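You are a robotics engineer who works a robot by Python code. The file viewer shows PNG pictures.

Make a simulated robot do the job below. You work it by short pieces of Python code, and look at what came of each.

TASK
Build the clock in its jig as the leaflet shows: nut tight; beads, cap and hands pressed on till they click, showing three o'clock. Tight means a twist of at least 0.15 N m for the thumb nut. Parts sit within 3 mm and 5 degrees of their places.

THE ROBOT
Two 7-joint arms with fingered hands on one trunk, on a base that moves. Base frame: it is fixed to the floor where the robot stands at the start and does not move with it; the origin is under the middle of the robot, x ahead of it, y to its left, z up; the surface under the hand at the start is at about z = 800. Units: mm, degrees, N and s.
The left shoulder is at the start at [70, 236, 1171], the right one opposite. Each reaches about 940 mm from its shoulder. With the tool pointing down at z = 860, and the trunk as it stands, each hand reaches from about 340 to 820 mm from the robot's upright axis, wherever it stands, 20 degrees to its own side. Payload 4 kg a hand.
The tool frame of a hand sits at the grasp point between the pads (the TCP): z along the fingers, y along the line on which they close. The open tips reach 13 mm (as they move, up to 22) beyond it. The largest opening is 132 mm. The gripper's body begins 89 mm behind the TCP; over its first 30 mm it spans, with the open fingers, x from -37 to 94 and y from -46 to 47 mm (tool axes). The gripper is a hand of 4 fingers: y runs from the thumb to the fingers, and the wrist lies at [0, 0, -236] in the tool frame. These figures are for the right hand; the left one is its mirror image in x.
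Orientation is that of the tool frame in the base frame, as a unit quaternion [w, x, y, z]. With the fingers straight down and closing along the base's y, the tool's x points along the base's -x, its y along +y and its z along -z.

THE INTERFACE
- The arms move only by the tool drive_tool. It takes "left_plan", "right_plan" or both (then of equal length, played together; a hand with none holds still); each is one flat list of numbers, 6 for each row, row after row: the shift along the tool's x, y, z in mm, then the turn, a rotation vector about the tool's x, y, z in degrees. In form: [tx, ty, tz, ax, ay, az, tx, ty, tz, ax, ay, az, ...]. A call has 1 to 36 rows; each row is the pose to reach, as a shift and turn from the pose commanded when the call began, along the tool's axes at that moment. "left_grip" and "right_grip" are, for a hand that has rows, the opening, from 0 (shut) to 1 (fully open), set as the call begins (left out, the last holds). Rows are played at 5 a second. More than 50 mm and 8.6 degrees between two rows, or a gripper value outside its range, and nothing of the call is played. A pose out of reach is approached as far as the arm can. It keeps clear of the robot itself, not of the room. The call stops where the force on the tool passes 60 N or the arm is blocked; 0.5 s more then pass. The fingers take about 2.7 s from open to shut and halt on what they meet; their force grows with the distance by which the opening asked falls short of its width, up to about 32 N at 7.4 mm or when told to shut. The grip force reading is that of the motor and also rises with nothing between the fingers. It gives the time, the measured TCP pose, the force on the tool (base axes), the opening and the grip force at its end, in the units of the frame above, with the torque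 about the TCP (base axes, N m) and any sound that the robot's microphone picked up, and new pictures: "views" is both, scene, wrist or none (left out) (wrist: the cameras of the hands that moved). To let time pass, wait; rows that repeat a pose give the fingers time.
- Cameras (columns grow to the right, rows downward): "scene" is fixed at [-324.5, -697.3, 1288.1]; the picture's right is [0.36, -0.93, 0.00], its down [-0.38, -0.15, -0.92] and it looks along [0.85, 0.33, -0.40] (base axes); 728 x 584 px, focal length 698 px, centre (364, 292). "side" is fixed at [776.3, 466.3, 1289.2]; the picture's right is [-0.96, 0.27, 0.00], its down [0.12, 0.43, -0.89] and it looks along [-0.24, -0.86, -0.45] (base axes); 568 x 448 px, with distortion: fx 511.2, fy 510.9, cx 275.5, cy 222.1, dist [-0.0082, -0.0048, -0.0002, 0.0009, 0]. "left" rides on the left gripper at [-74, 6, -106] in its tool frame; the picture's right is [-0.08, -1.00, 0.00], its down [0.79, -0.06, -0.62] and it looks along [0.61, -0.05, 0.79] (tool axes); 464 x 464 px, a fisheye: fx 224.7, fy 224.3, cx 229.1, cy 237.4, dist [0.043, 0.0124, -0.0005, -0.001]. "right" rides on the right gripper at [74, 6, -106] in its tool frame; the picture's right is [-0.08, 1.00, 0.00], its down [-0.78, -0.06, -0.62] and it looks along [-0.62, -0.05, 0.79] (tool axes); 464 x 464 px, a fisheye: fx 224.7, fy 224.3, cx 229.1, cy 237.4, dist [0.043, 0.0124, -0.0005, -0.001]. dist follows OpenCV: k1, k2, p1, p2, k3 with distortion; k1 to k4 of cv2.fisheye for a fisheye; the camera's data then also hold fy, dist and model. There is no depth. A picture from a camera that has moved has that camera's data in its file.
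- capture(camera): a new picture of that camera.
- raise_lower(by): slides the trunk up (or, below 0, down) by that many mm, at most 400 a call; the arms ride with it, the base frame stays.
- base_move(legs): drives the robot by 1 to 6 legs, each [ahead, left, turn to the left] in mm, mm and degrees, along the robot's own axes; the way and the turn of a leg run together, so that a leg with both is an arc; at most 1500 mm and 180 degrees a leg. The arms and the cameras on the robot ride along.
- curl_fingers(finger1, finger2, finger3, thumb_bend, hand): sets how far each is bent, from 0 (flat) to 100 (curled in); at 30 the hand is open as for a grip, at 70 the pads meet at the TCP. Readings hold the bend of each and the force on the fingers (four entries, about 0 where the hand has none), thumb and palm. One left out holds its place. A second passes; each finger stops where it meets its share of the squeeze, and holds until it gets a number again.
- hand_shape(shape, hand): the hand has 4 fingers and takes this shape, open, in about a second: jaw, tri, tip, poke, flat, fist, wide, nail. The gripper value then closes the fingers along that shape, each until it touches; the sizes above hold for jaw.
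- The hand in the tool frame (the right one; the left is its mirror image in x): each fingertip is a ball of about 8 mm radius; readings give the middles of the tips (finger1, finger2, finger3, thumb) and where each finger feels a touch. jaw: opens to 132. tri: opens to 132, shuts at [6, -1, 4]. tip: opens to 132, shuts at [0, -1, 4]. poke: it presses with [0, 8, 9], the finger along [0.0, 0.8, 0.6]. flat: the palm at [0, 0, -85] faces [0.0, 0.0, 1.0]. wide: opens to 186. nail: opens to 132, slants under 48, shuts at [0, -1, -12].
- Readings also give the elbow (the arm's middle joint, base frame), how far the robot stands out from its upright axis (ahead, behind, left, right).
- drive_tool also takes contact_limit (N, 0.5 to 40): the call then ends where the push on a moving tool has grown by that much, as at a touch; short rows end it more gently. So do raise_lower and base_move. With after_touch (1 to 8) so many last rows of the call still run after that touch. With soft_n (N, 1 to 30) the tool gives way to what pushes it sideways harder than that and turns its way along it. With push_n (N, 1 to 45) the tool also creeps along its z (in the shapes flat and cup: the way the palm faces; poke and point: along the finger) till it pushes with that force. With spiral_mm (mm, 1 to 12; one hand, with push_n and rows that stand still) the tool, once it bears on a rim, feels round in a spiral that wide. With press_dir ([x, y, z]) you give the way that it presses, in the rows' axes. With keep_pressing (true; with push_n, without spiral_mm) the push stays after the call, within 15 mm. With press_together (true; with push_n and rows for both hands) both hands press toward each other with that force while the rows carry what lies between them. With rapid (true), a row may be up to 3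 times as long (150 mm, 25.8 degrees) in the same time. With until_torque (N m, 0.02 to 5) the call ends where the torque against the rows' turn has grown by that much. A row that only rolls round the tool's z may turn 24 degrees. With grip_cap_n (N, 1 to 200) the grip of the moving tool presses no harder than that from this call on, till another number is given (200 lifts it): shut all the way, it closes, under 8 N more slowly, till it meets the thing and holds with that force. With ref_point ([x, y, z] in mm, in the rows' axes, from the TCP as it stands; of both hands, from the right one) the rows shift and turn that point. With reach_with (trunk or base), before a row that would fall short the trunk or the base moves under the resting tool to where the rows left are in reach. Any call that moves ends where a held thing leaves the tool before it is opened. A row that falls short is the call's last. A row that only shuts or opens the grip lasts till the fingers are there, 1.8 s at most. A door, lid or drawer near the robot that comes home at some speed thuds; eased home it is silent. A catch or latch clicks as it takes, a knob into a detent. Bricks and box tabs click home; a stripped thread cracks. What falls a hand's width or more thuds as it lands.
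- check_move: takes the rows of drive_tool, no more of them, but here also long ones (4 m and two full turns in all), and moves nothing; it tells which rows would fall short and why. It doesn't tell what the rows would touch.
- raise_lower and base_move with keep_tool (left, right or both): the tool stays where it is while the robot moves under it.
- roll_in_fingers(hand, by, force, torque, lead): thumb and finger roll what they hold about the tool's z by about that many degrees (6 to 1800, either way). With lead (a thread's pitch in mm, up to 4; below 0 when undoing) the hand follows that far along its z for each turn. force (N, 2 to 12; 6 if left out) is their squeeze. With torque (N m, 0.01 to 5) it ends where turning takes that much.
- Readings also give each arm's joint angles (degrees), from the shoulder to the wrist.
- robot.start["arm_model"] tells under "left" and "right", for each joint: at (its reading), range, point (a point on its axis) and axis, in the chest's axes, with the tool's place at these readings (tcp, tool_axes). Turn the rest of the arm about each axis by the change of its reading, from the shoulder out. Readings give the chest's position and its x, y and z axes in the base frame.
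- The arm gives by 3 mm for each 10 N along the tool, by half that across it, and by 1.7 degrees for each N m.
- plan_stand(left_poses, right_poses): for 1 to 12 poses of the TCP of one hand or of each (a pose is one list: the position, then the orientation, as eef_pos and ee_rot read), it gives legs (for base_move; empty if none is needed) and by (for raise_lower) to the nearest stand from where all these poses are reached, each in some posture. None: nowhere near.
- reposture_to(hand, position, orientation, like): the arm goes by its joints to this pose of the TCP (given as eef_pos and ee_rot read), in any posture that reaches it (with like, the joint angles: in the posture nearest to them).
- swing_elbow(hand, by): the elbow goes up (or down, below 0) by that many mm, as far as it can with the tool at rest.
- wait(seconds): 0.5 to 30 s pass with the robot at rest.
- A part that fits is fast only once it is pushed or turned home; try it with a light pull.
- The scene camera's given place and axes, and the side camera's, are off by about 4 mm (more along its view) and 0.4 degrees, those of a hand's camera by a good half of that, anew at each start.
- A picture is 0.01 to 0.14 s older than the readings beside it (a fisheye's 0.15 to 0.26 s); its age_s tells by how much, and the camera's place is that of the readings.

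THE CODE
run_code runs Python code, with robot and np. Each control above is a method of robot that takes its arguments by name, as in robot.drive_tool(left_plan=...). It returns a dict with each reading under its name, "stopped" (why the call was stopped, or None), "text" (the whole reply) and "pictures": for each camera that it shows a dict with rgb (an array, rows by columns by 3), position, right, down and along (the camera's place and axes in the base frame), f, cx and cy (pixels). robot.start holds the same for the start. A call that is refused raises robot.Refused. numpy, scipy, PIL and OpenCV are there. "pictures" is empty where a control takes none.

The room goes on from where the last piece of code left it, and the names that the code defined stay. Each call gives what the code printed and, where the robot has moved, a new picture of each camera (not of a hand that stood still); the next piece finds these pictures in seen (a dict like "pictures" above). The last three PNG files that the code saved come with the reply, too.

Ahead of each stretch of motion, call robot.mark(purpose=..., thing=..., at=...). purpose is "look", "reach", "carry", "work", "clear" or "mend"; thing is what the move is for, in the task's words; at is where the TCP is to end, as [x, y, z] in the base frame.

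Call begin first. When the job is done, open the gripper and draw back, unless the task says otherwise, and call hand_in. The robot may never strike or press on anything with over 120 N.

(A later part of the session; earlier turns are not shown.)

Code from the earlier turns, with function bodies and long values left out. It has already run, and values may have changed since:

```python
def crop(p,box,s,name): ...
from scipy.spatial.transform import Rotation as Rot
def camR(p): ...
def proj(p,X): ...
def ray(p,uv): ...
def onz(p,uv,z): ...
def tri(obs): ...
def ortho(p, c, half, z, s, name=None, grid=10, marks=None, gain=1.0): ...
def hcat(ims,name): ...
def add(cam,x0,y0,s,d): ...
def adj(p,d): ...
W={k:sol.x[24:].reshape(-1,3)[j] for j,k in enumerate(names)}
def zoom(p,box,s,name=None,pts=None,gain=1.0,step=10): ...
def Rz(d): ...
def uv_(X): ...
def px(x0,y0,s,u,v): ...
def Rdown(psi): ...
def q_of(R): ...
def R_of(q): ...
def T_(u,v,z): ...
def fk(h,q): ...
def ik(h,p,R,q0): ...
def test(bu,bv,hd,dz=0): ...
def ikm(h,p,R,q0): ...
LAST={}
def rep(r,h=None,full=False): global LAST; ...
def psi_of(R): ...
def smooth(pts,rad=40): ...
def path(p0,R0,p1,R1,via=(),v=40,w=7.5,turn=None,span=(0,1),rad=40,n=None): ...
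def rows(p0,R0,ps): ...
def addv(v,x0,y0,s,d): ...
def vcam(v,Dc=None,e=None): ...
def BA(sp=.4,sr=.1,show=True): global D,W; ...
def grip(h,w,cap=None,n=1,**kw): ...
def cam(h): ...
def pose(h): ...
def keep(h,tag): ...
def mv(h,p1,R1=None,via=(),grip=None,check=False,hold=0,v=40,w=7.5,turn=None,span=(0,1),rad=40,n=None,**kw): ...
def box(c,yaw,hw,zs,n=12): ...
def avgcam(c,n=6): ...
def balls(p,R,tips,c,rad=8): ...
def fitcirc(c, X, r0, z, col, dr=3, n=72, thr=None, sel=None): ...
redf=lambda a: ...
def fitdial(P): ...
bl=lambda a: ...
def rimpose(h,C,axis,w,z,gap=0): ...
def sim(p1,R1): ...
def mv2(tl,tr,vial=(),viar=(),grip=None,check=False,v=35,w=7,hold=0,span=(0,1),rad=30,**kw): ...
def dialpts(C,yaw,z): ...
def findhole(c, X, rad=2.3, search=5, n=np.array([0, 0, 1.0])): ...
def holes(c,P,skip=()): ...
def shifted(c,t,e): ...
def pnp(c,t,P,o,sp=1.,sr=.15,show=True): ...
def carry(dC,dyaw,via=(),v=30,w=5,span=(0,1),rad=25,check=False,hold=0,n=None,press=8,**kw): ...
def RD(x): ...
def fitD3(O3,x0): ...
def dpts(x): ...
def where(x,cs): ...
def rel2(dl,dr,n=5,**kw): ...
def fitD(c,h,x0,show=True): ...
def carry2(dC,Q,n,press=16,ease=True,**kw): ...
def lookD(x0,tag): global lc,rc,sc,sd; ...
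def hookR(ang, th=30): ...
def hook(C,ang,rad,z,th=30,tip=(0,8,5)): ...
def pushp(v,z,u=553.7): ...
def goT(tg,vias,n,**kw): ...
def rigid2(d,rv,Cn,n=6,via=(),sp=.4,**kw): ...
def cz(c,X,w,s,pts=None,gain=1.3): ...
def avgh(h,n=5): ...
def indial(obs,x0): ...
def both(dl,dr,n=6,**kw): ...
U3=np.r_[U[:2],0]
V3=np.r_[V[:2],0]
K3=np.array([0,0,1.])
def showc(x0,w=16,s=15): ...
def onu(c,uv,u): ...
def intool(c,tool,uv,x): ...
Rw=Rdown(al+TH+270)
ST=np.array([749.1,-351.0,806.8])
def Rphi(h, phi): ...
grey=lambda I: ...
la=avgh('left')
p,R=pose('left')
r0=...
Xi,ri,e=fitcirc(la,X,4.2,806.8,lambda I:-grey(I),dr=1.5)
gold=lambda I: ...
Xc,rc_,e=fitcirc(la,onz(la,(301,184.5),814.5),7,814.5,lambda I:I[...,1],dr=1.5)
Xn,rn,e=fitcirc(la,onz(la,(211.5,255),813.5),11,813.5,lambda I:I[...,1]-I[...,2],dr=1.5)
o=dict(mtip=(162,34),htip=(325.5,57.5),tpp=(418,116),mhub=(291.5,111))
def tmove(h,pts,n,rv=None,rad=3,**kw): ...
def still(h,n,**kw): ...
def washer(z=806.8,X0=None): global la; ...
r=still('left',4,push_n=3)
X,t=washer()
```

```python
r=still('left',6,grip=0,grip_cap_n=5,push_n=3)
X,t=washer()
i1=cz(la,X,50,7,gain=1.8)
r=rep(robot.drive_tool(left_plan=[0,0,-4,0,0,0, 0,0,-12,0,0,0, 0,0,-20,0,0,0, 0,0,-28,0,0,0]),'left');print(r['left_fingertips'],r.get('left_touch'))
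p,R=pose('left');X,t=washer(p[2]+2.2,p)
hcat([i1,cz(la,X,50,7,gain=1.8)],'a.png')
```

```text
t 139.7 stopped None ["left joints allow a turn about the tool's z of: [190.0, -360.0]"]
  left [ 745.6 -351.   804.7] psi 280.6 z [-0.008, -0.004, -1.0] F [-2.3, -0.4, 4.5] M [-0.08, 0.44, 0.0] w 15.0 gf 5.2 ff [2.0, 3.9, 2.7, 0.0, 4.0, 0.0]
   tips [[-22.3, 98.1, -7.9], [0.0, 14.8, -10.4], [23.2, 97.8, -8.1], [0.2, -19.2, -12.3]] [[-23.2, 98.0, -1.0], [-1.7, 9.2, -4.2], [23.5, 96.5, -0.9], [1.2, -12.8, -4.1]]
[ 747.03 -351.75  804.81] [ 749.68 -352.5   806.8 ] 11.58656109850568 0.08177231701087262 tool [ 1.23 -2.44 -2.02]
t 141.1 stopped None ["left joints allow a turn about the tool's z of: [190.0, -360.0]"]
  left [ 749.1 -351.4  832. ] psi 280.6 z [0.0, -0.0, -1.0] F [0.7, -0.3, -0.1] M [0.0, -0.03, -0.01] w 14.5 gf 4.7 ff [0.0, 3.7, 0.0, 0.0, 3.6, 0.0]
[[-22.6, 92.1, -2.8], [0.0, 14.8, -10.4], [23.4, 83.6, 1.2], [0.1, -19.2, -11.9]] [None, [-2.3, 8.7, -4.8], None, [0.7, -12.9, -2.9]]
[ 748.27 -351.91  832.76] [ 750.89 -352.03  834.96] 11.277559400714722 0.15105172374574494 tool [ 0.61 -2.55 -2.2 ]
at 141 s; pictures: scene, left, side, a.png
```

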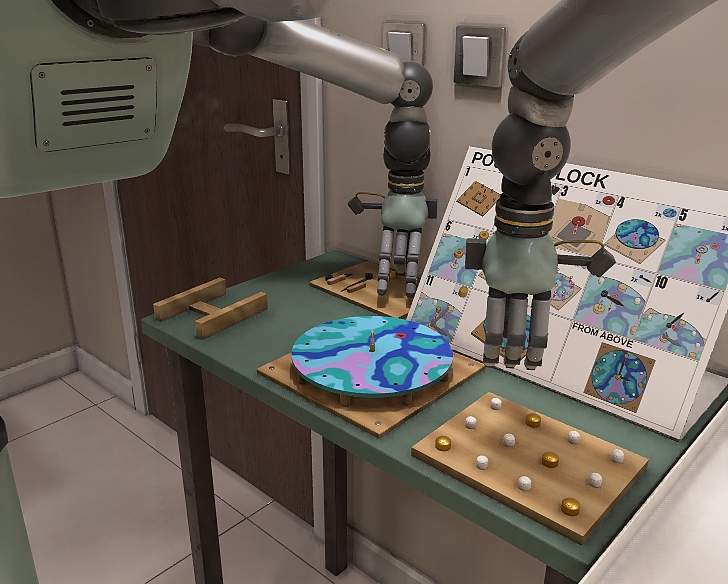

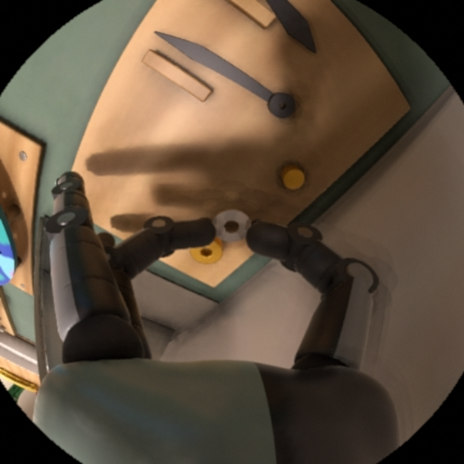

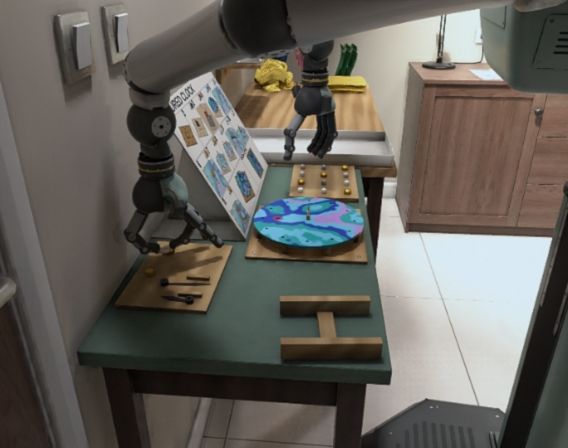

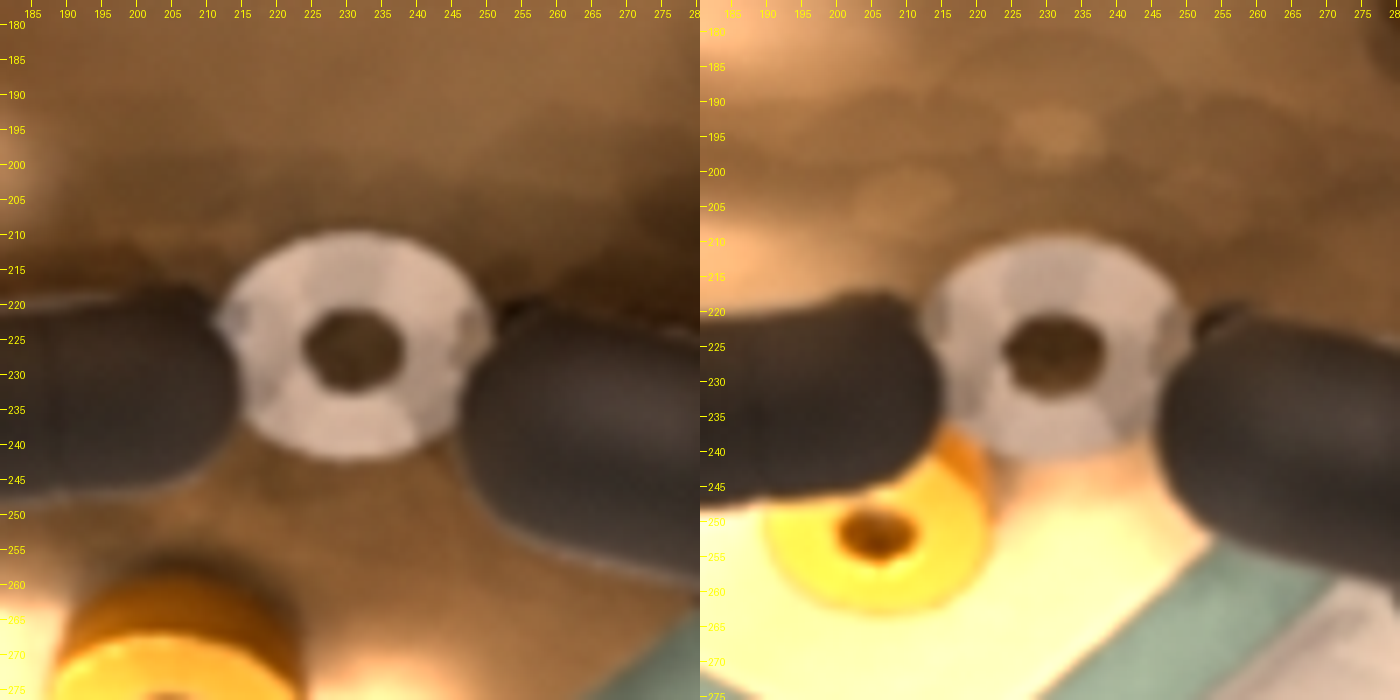

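```python
DX=np.array([463.4,-402.1,831.3,-20.5,0,0])
def Rx(d):return Rot.from_euler('x',d,degrees=True).as_matrix()
def Ry(d):return Rot.from_euler('y',d,degrees=True).as_matrix()
hw=np.array([0.9,-2.5,-1.4])
R1=Rw@Rx(-4);tgt=np.r_[DX[:2],872.]-R1@hw
robot.mark(purpose='carry',thing='steel washer',at=(np.r_[DX[:2],833.]-R1@hw).round(1).tolist())
mv('left',tgt,R1,via=[T_(790,-55,870),T_(660,-100,895),T_(585,-195,890)],v=35)
def true_pose(h,c=None,skip=(),x=None):
    c=avgh(h,3) if c is None else c;p,R=pose(h);P=dpts(DX if x is None else x);o=holes(c,P,skip=('dc','dr')+tuple(skip))
    c2,e=pnp(c,p,P,o,sp=1.5);return c2,p+e[:3],Rot.from_rotvec(np.radians(e[3:])).as_matrix()@R
c2,p2,R2=true_pose('left');print(p2,LAST['left_fingertips'])
X,r0,e=fitcirc(c2,p2+R2@hw,11.3,(p2+R2@(hw+[0,0,-.7]))[2],lambda I:-np.abs(I[...,0]-I[...,2]),dr=2,sel=lambda d:abs(d@R2[:2,0])>.5);print(X,r0,e,R2.T@(X-p2))
axis=np.array([[*DX[:2],z] for z in(831.3,841,850,860,864.3)])
cz(c2,[*DX[:2],860],45,9,pts=np.r_[axis,[p2+R2@hw]],gain=1.2).save('a.png')
```

```text
t 144.3 stopped None ["left joints allow a turn about the tool's z of: [230.0, -130.0]"]
  left [ 459.2 -403.   868.7] psi 281.2 z [-0.064, -0.015, -0.998] F [-0.3, -0.1, -0.3] M [-0.02, -0.01, -0.01] w 14.5 gf 4.4 ff [0.1, 3.6, 0.0, 0.0, 3.6, 0.0]
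   pose [ 459.81 -403.37  868.79] err [-0.87 -1.67 -1.99] rot err [-0.08 -0.16  0.34] rows 12 q [82.8, 1.9, -106.7, 94.3, -71.0, -5.8, 40.3]
  pnp [ 1.06  1.12 -0.32  0.11 -0.03 -0.08] {'h1': 0.1, 'h2': 0.2, 'h3': 0.3, 'h5': 0.0, 'h6': 0.1, 'h7': 0.1, 'h8': 0.2, 'h9': 0.1, 'h10': 0.2, 'h11': 0.2}
[ 460.87 -402.25  868.47] [[-22.6, 92.1, -2.8], [0.0, 14.8, -10.4], [23.4, 83.6, 1.2], [0.1, -19.2, -11.9]]
[ 463.67 -402.62  870.4 ] 11.679661929848722 0.1280395731334938 [ 0.9  -2.55 -2.1 ]
at 144 s; pictures: scene, left, side, a.png
```

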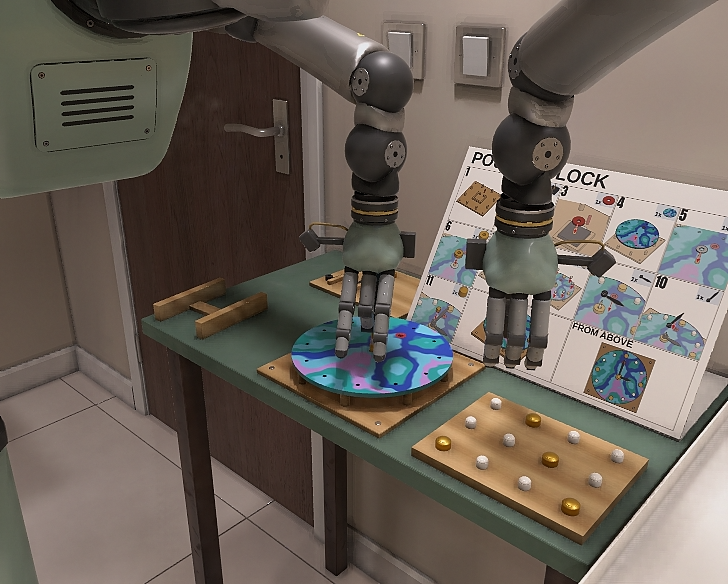

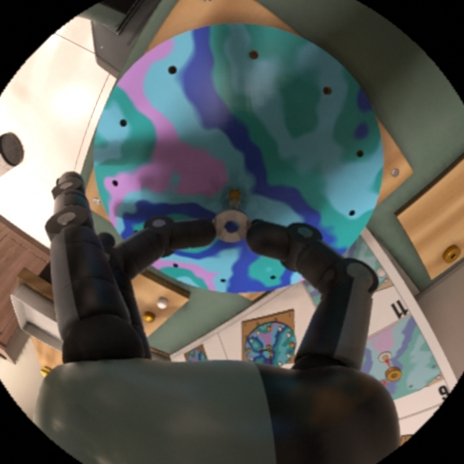

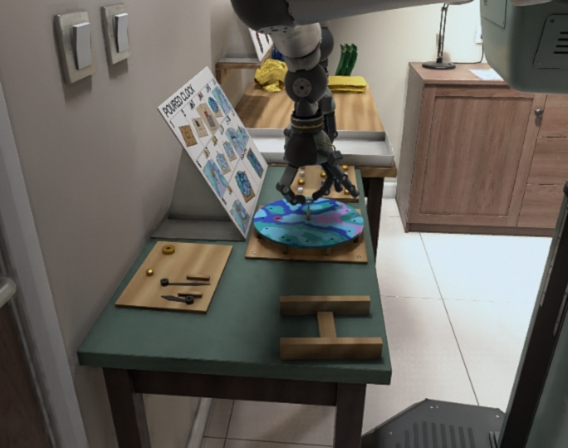

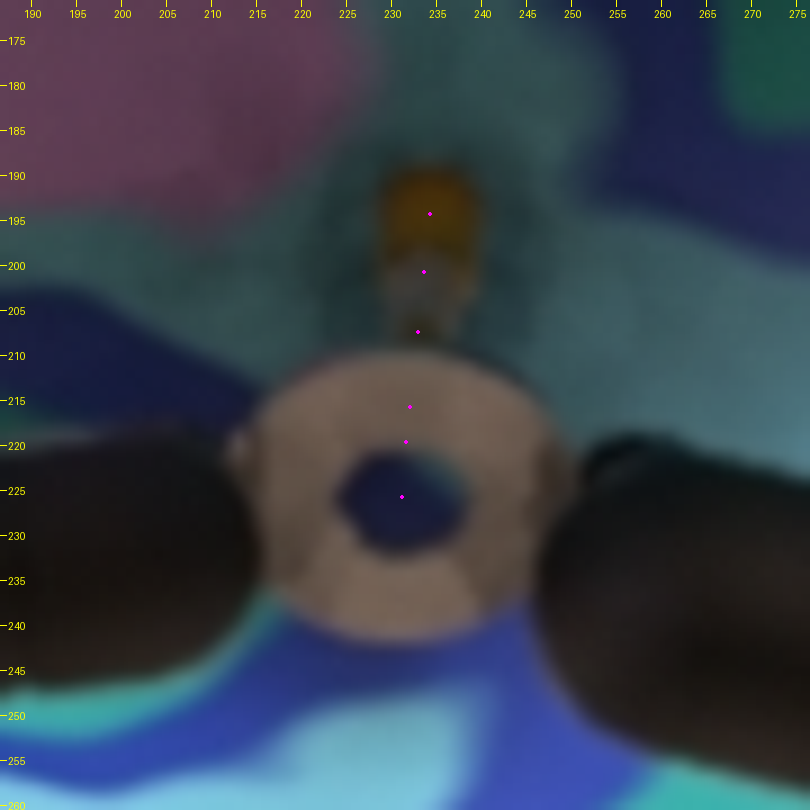

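```python
def wmove(h,pts,n,R=None,**kw):
    R=pose(h)[1] if R is None else R
    return tmove(h,[R.T@np.array(x,float) for x in pts],n,**kw)
r=wmove('left',[(-.27,.5,-2),(-.27,.5,-25.5)],7,R=R2,contact_limit=1.5)
c2,p2,R2=true_pose('left');print(p2)
X,r0,e=fitcirc(c2,p2+R2@hw,11.3,(p2+R2@(hw+[0,0,-.7]))[2],lambda I:-np.abs(I[...,0]-I[...,2]),dr=2,sel=lambda d:abs(d@R2[:2,0])>.5);print(X,r0,e,R2.T@(X-p2))
sd=avgcam('side');sc=avgcam('scene')
hcat([cz(c2,[*DX[:2],846],28,14,pts=np.r_[axis,[p2+R2@hw]],gain=2.2),cz(sd,[*DX[:2],846],22,18,pts=axis,gain=1.8)],'a.png')
```

```text
t 146.2 stopped None ["left joints allow a turn about the tool's z of: [230.0, -140.0]"]
  left [ 460.3 -401.   843.4] psi 281.0 z [-0.067, -0.012, -0.998] F [0.3, 0.1, 1.0] M [0.0, 0.0, 0.02] w 14.5 gf 4.8 ff [0.0, 3.6, 0.0, 0.0, 3.8, 0.0]
   tips [[-22.6, 92.1, -2.8], [0.0, 14.8, -10.4], [23.4, 83.6, 1.2], [0.1, -19.2, -11.9]] [None, [-2.0, 9.4, -3.5], None, [1.1, -13.4, -3.0]]
  pnp [ 1.09  0.67 -0.57  0.05  0.07  0.01] {'h1': 0.1, 'h2': 0.2, 'h3': 0.2, 'h5': 0.0, 'h6': 0.1, 'h7': 0.2, 'h8': 0.2, 'h9': 0.1, 'h10': 0.1, 'h11': 0.1}
[ 461.12 -401.96  843.1 ]
[ 463.66 -402.36  845.03] 11.940527680281535 0.19390052254139434 [ 0.89 -2.28 -2.09]
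at 146 s; pictures: scene, left, side, a.png
```

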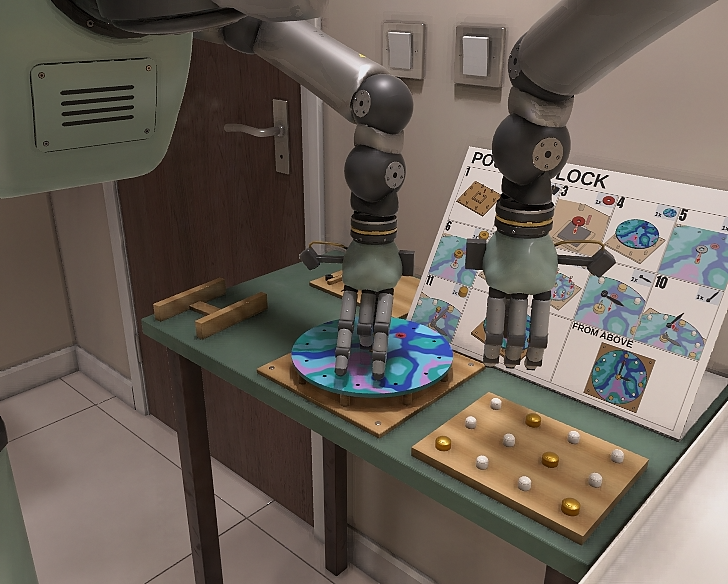

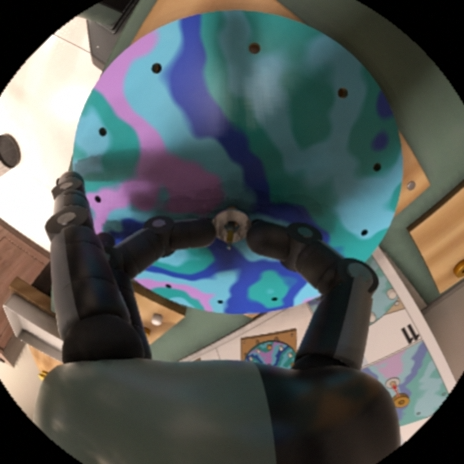

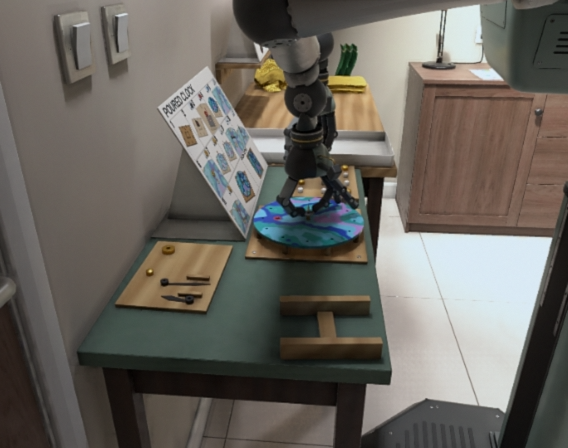

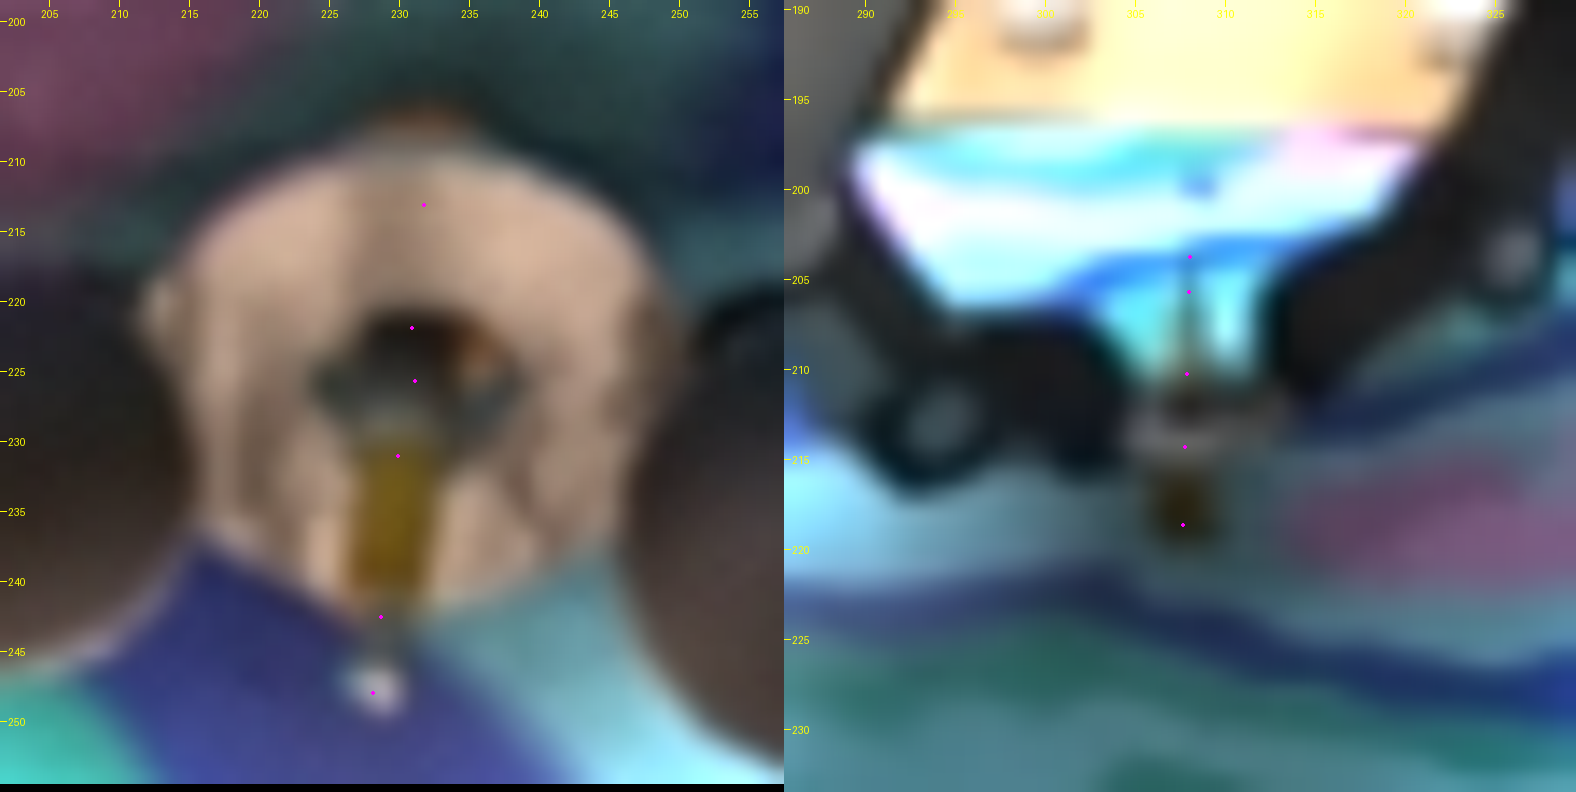

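```python
r=wmove('left',[(-.35,.3,-.7),(-.35,.3,-12)],8,R=R2,rad=.5,contact_limit=2)
c2,p2,R2=true_pose('left');print(p2)
X,r0,e=fitcirc(c2,p2+R2@hw,11.3,(p2+R2@(hw+[0,0,-.7]))[2],lambda I:-np.abs(I[...,0]-I[...,2]),dr=2,sel=lambda d:abs(d@R2[:2,0])>.5);print(X,r0,e,R2.T@(X-p2))
sd=avgcam('side');sc=avgcam('scene')
hcat([cz(c2,[*DX[:2],840],28,14,pts=np.r_[axis,[p2+R2@hw]],gain=2.2),cz(sd,[*DX[:2],840],22,18,pts=axis,gain=1.8)],'a.png')
```

```text
t 148.2 stopped stopped in row 8 (left hand): the force on the tool changed by as much as was asked; the commanded pose now lies on the row's line, as far along as the tool got ["left joints allow a turn about the tool's z of: [230.0, -140.0]", "stopped in row 8 (left hand): the force on the tool changed by as much as was asked; the commanded pose now lies on the row's line, as far along as the tool got"]
  left [ 460.5 -401.3  834.5] psi 281.2 z [-0.068, -0.014, -0.998] F [0.0, 0.9, 1.6] M [-0.05, 0.12, -0.01] w 12.8 gf 5.2 ff [0.0, 3.7, 1.4, 0.1, 5.7, 0.0]
   tips [[-22.6, 92.1, -2.8], [0.2, 12.7, -11.0], [23.4, 83.6, 1.2], [0.0, -18.4, -12.8]] [None, [0.5, 6.8, -4.1], [22.4, 83.1, 8.7], [-0.1, -12.5, -5.3]]
  pnp [ 0.8   0.88  0.59 -0.04  0.04 -0.02] {'h1': 0.1, 'h2': 0.2, 'h3': 0.2, 'h6': 0.1, 'h7': 0.2, 'h8': 0.2, 'h9': 0.1, 'h10': 0.1, 'h11': 0.1}
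[ 460.66 -401.54  834.05]
[ 465.4  -402.44  835.96] 10.560514757322773 0.40942020650346134 [ 1.8  -4.34 -2.23]
at 148 s; pictures: scene, left, side, a.png
```

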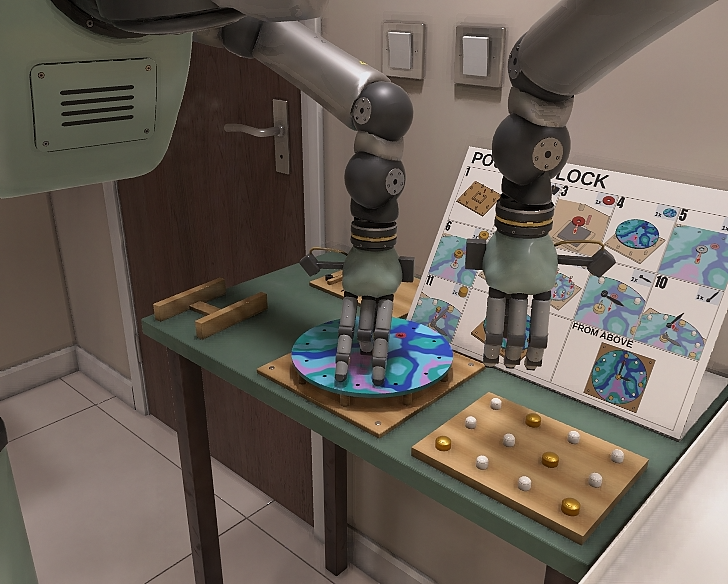

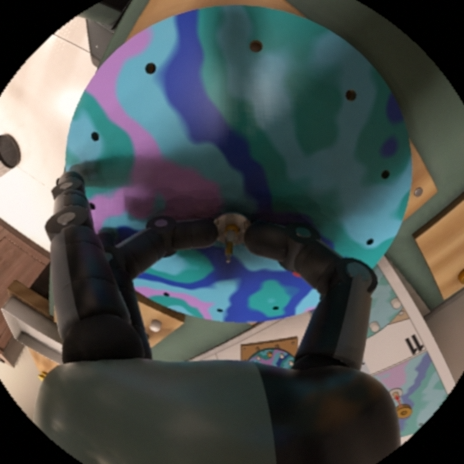

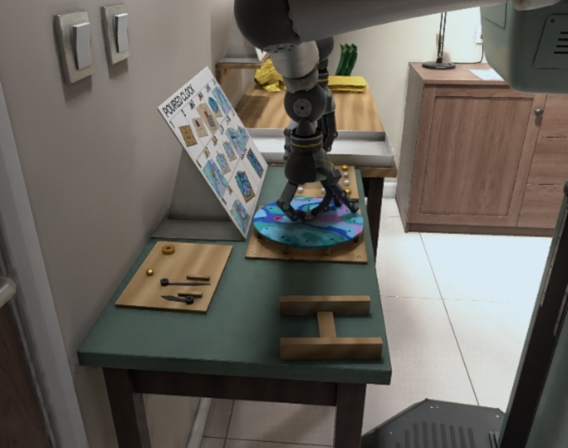

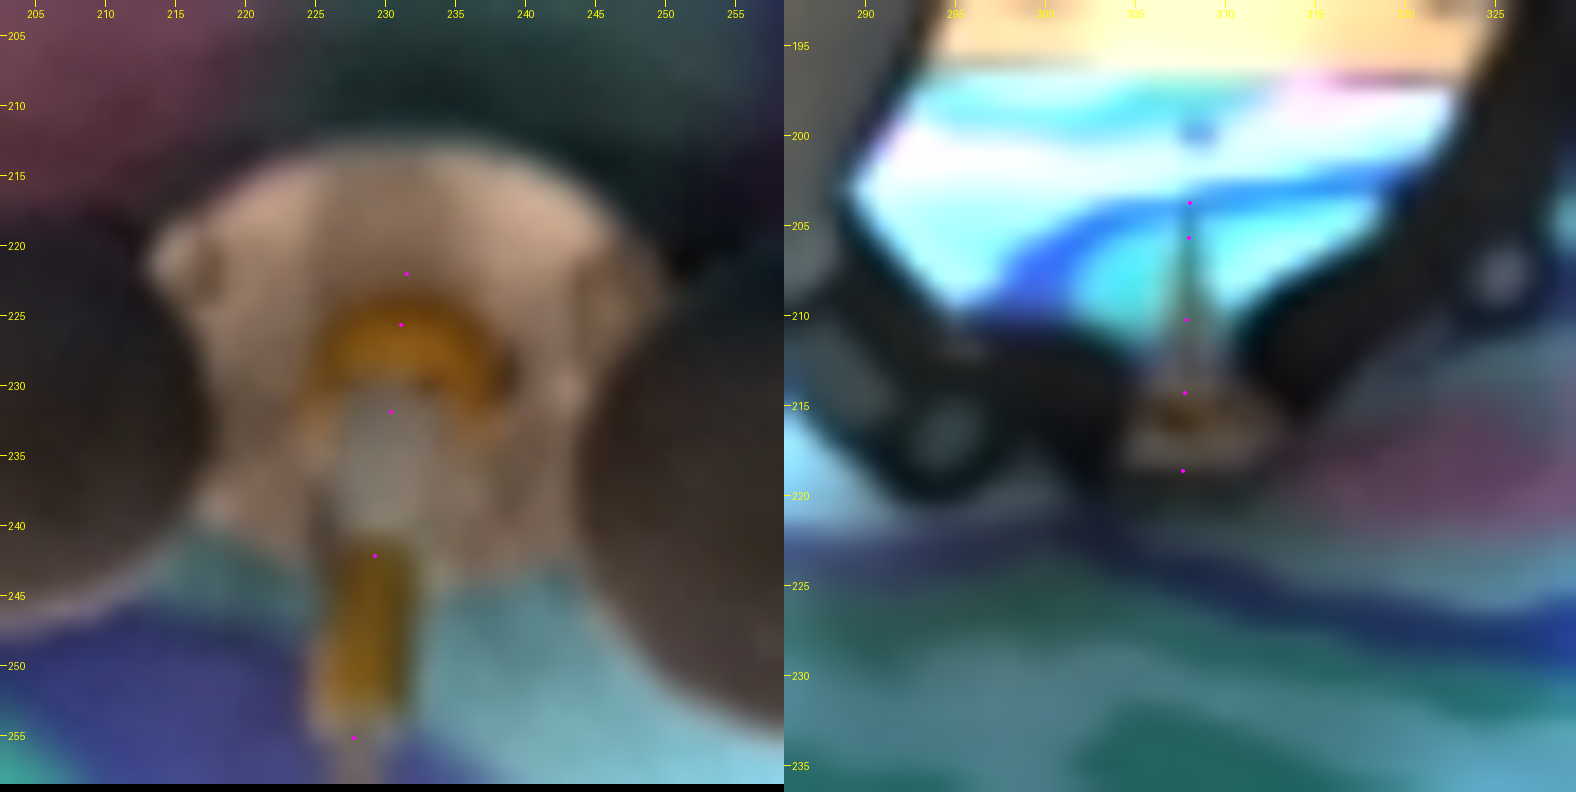

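```python
robot.mark(purpose='clear',thing='steel washer',at=[460.5,-401.3,885])
r=still('left',3,grip=34)
c2,p2,R2=true_pose('left');print(p2)
a=np.radians(np.arange(0,360,15));ringw=np.c_[DX[0]+11.4*np.cos(a),DX[1]+11.4*np.sin(a),832.7+0*a]
sd=avgcam('side');sc=avgcam('scene')
hcat([cz(c2,[*DX[:2],840],28,14,pts=np.r_[axis,ringw],gain=2.2),cz(sd,[*DX[:2],840],22,18,pts=np.r_[axis,ringw],gain=1.8)],'a.png')
```

```text
t 150.2 stopped None ["left joints allow a turn about the tool's z of: [230.0, -140.0]"]
  left [ 460.7 -400.9  835.6] psi 281.1 z [-0.065, -0.013, -0.998] F [1.1, 0.4, 0.3] M [-0.01, -0.01, 0.0] w 34.0 gf 0.1 ff [0.0, 0.0, 0.0, 0.1, 0.0, 0.0]
   tips [[-23.0, 101.4, -13.0], [-1.1, 25.5, -10.9], [22.8, 103.3, -12.7], [0.6, -27.2, -12.7]] None
  pnp [ 0.35  1.25 -1.15  0.02 -0.02 -0.04] {'h1': 0.1, 'h2': 0.2, 'h3': 0.2, 'h5': 0.0, 'h6': 0.1, 'h7': 0.2, 'h8': 0.2, 'h9': 0.1, 'h10': 0.1, 'h11': 0.1}
[ 460.36 -401.03  834.38]
at 150 s; pictures: scene, left, side, a.png
```

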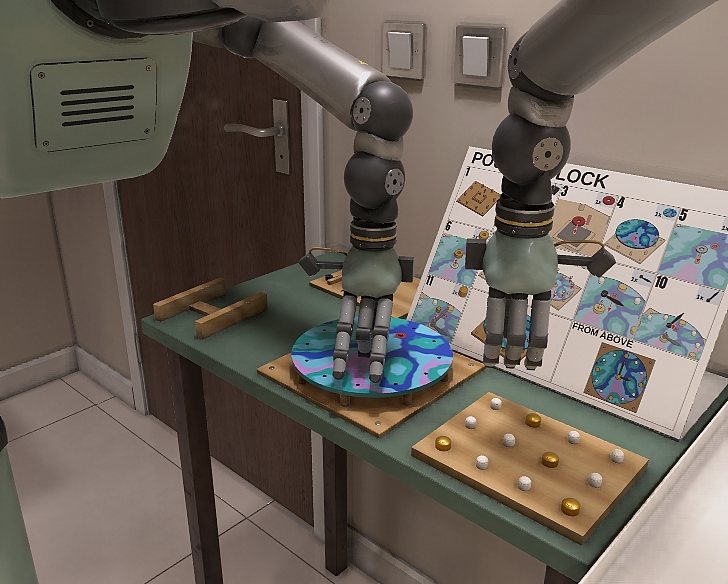

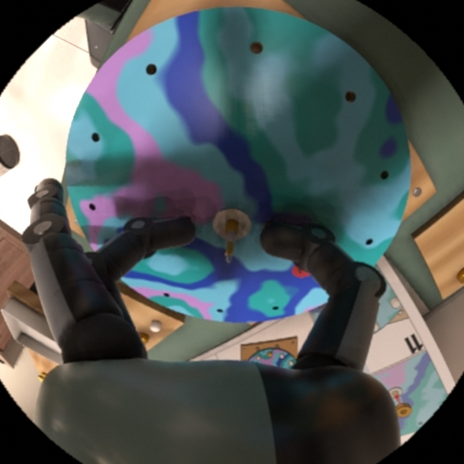

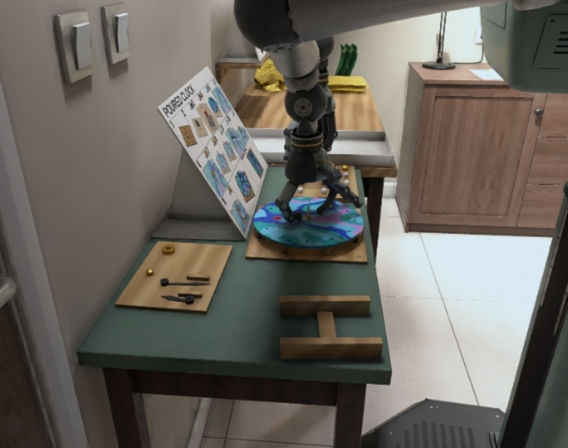

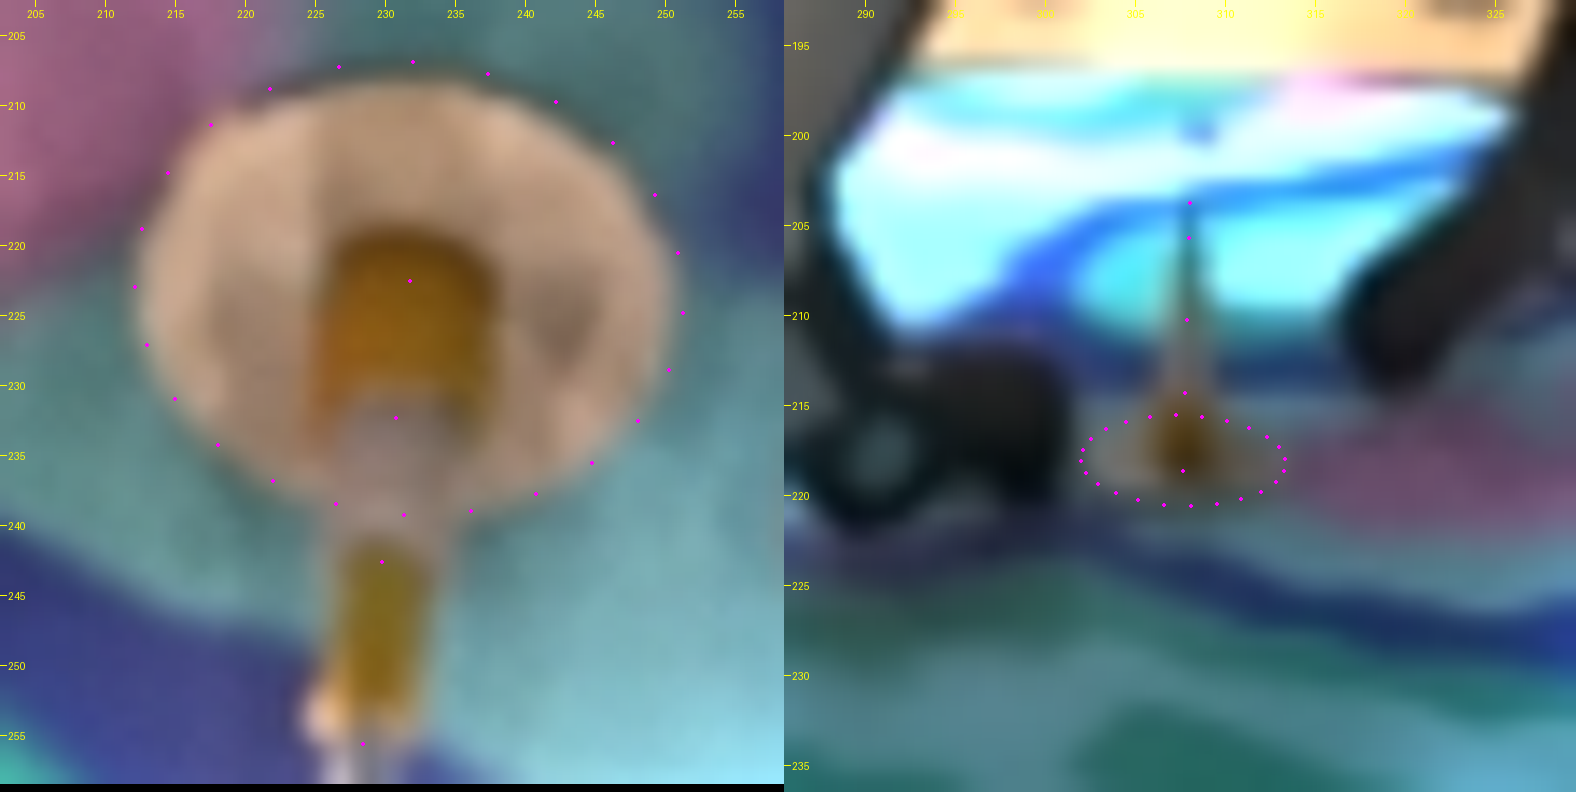

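```python
NU=np.array([743.9,-393.1,813.5])
Rn=Rphi('left',227);pn=NU-Rn@np.array([0,-1.,0]);pn[2]=826
p,R=pose('left')
via=[p+[0,0,55],T_(660,-80,895),T_(790,-35,872),T_(830,-55,838)]
tg=pn+3*V3-1.5*U3
mv('left',tg,Rn,via=via,check=True,span=(.2,.7),v=35)
robot.mark(purpose='reach',thing='thumb nut',at=[743.9,-393.1,805])
mv('left',tg,Rn,via=via,span=(.2,.7),v=35,rad=25)
la=avgh('left');p,R=pose('left');sd=avgcam('side');sc=avgcam('scene')
def nutfit(c,X0,z,R):
    return fitcirc(c,X0,12,z,lambda I:I[...,1]-I[...,2],dr=2)
Xn,rn,e=nutfit(la,NU,813.5,R);print('nut',Xn,rn,e,'tool',R.T@(Xn-p),LAST['left_fingertips'])
hcat([cz(la,Xn,60,6,gain=1.5,pts=[Xn]),cz(sd,Xn+[0,0,40],60,6)],'a.png')
```

```text
14 rows every row is in reach
left fingertips at the last pose, as now bent (base frame): [[641.0, -414.0, 837.0], [720.0, -401.0, 836.0], [660.0, -455.0, 838.0], [767.0, -378.0, 838.0]]
t 154.3 stopped None ["left joints allow a turn about the tool's z of: [200.0, -330.0]"]
  left [ 742.9 -389.5  826.3] psi 295.7 z [0.003, 0.005, -1.0] F [0.3, 0.0, 0.1] M [0.03, 0.03, 0.02] w 33.9 gf 0.1 ff [0.0, 0.0, 0.0, 0.1, 0.0, 0.1]
   pose [ 744.22 -391.71  825.2 ] err [ 1.53 -1.51 -0.8 ] rot err [ 0.12 -0.2  -0.29] rows 15 q [81.5, -1.4, -119.9, 40.0, -63.4, 16.0, 10.4]
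nut [ 743.67 -394.07  813.5 ] 12.418918700851268 0.12794606719752188 tool [ 1.9   1.56 11.69] [[-23.0, 101.4, -13.0], [-1.1, 25.5, -10.9], [23.1, 103.5, -12.3], [0.6, -27.2, -12.7]]
at 154 s; pictures: scene, left, side, a.png
```

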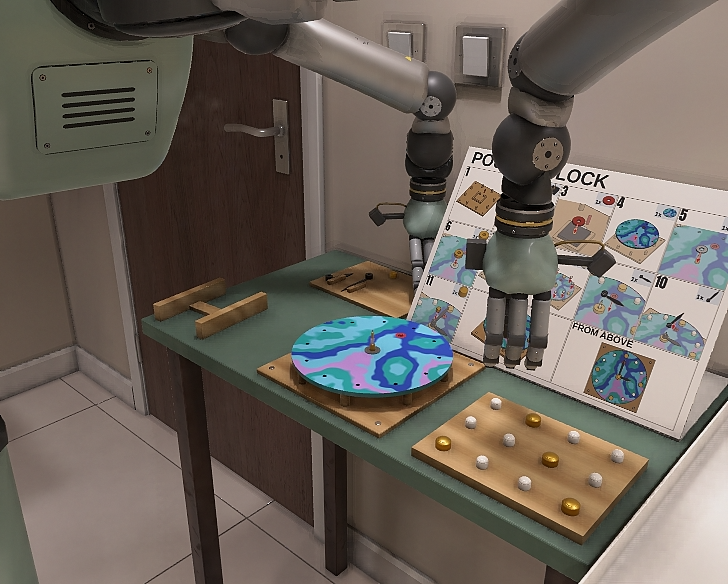

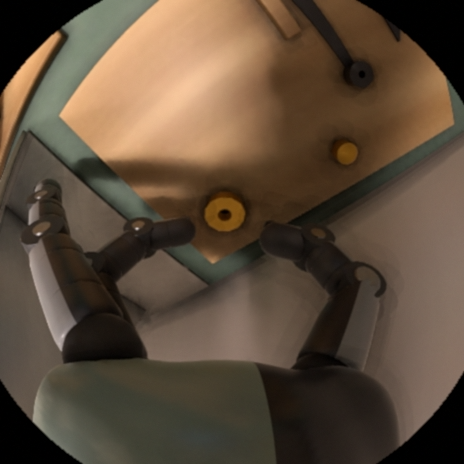

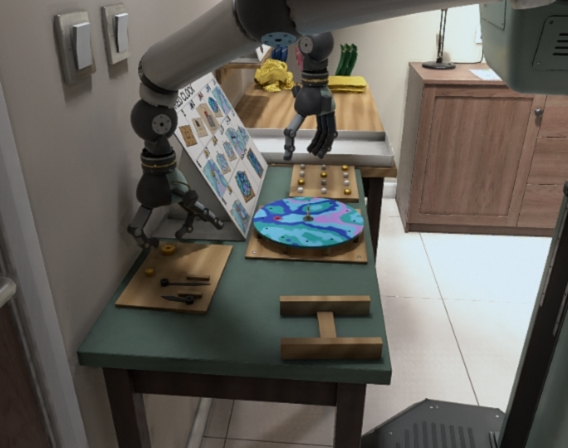

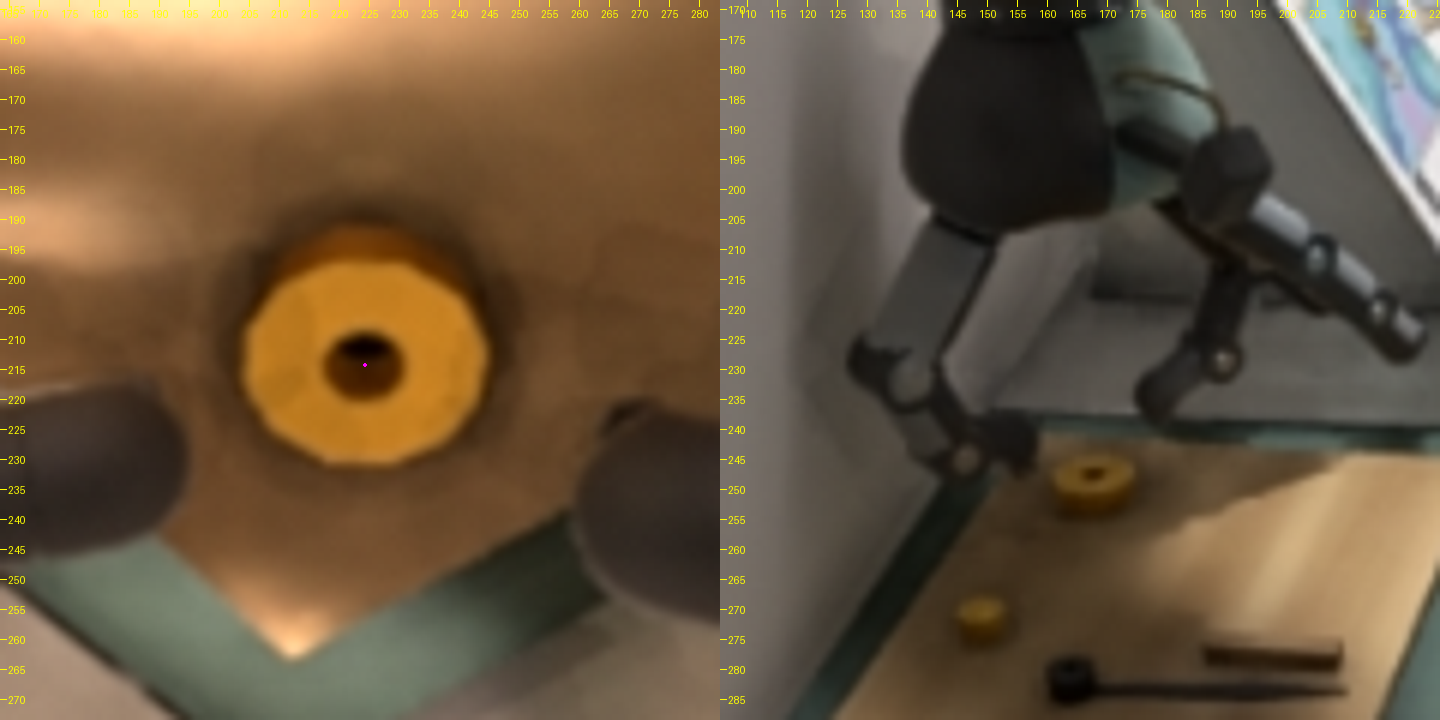

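```python
r=tmove('left',[(1.7,2.9,6),(1.7,2.9,17.5)],5,contact_limit=3)
assert not r['stopped']
r=still('left',3,push_n=2)
la=avgh('left');p,R=pose('left');Xn,rn,e=nutfit(la,NU,p[2]+8.8,R);t=R.T@(Xn-p);print('nut',Xn,rn,e,'tool',t)
i1=cz(la,Xn,50,7,gain=1.8)
assert abs(t[0]-.5)<1.8
r=still('left',5,grip=0,grip_cap_n=8)
la=avgh('left');p,R=pose('left');Xn,rn,e=nutfit(la,NU,p[2]+8.8,R);t=R.T@(Xn-p);print('nut',Xn,rn,e,'tool',t)
hcat([i1,cz(la,Xn,50,7,gain=1.8)],'a.png')
```

```text
t 155.6 stopped None ["left joints allow a turn about the tool's z of: [200.0, -200.0]"]
  left [ 742.7 -393.1  806.4] psi 295.7 z [0.002, 0.003, -1.0] F [0.1, -0.2, 0.5] M [0.01, 0.0, -0.01] w 33.9 gf 0.0 ff [0.1, 0.1, 0.0, 0.0, 0.1, 0.1]
   tips [[-23.0, 101.4, -13.0], [-1.1, 25.5, -10.9], [23.1, 103.5, -12.3], [0.6, -27.2, -12.7]] None
t 156.7 stopped None ["left joints allow a turn about the tool's z of: [200.0, -180.0]"]
  left [ 742.7 -392.3  805.2] psi 295.7 z [0.002, 0.003, -1.0] F [0.1, -0.3, 0.4] M [0.0, -0.01, 0.01] w 33.9 gf 0.2 ff [0.0, 0.0, 0.0, 0.0, 0.1, 0.0]
   tips [[-23.0, 101.4, -13.0], [-1.1, 25.5, -10.9], [23.1, 103.5, -12.3], [0.6, -27.2, -12.7]] None
nut [ 744.22 -393.51  813.66] 12.452714216513634 0.09999812181159573 tool [ 0.87 -1.76 -8.8 ]
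t 158.6 stopped None ["left joints allow a turn about the tool's z of: [200.0, -180.0]"]
  left [ 740.2 -393.   806.1] psi 295.6 z [-0.002, 0.001, -1.0] F [0.0, -0.5, 1.8] M [-0.14, 0.21, -0.02] w 17.8 gf 7.8 ff [0.8, 6.2, 2.0, 0.0, 5.5, 0.0]
   tips [[-22.5, 88.6, -0.2], [0.3, 15.4, -11.2], [22.8, 90.3, -3.2], [0.1, -20.6, -13.2]] [[-23.4, 87.0, 6.0], [1.6, 8.1, -9.1], [22.9, 90.8, 2.3], [-1.5, -14.4, -10.4]]
nut [ 744.19 -393.83  814.3 ] 12.251161161180635 0.28672181080520254 tool [ 1.17 -2.39 -8.8 ]
at 159 s; pictures: scene, left, side, a.png
```

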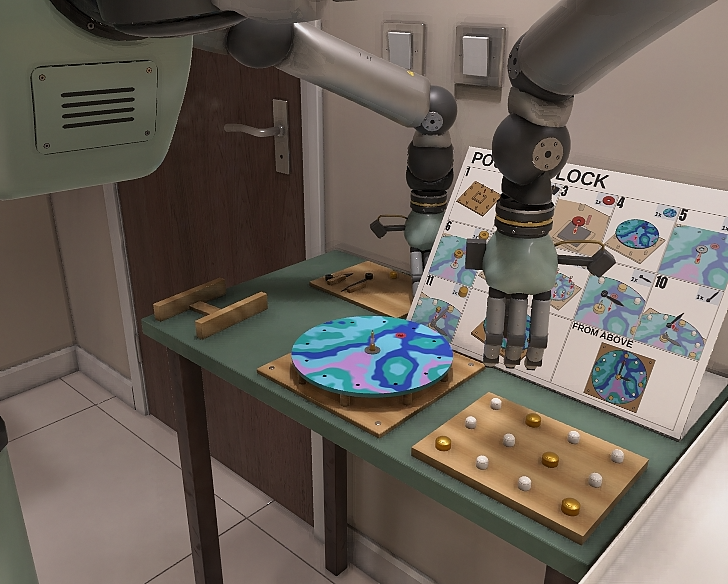

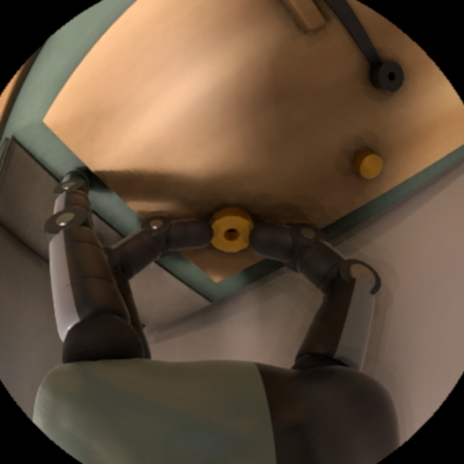

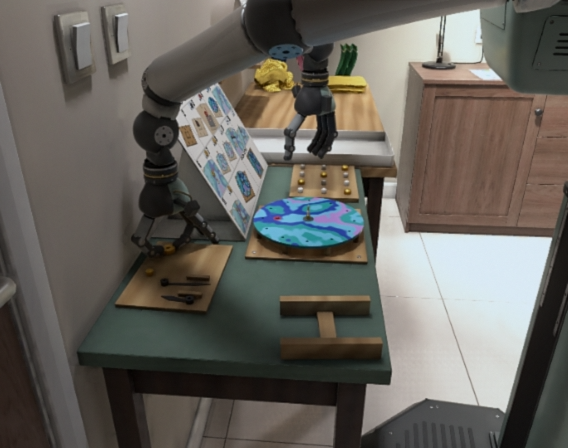

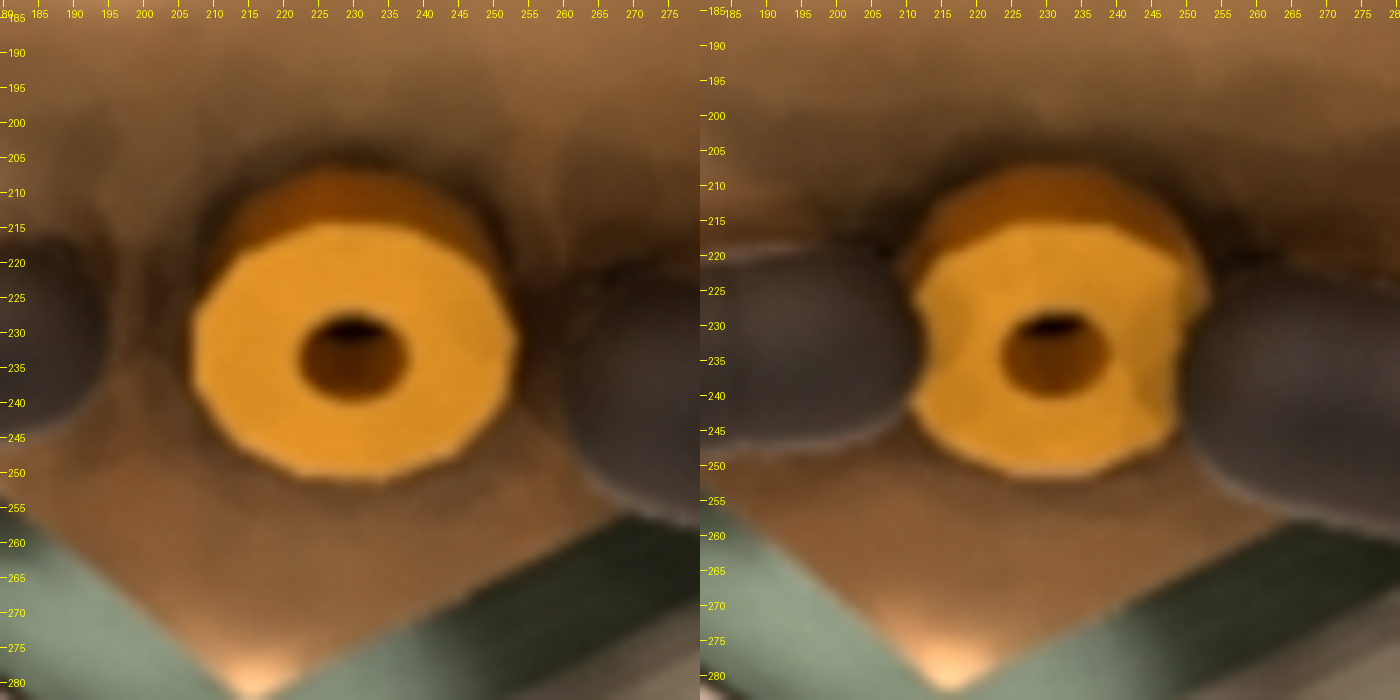

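```python
robot.mark(purpose='carry',thing='thumb nut',at=[461,-402,841])
p,R=pose('left')
r=wmove('left',[(0,0,14),(-6*U3+16*V3+28*K3)],5,rad=8)
la=avgh('left');p,R=pose('left');Xn,rn,e=nutfit(la,p+R@t,p[2]+8.8,R);t=R.T@(Xn-p);print('nut',Xn,rn,e,'tool',t)
sd=avgcam('side')
hcat([cz(la,Xn,50,7,gain=1.8),cz(sd,Xn,25,14,gain=2)],'a.png')
```

```text
t 160.1 stopped None ["left joints allow a turn about the tool's z of: [200.0, -190.0]"]
  left [ 743.7 -374.2  834.6] psi 295.6 z [0.003, 0.001, -1.0] F [-0.5, -1.0, -1.1] M [0.0, -0.01, -0.04] w 17.9 gf 7.7 ff [0.1, 6.1, 0.0, 0.0, 5.6, 0.0]
   tips [[-22.6, 78.8, 2.7], [0.3, 15.4, -11.2], [23.5, 83.3, 2.0], [0.1, -20.6, -13.2]] [None, [2.4, 9.1, -9.0], None, [-1.5, -14.2, -10.0]]
nut [ 744.47 -374.01  842.95] 12.487501724141353 0.8588640504422411 tool [ 0.22 -2.24 -8.8 ]
at 160 s; pictures: scene, left, side, a.png
```

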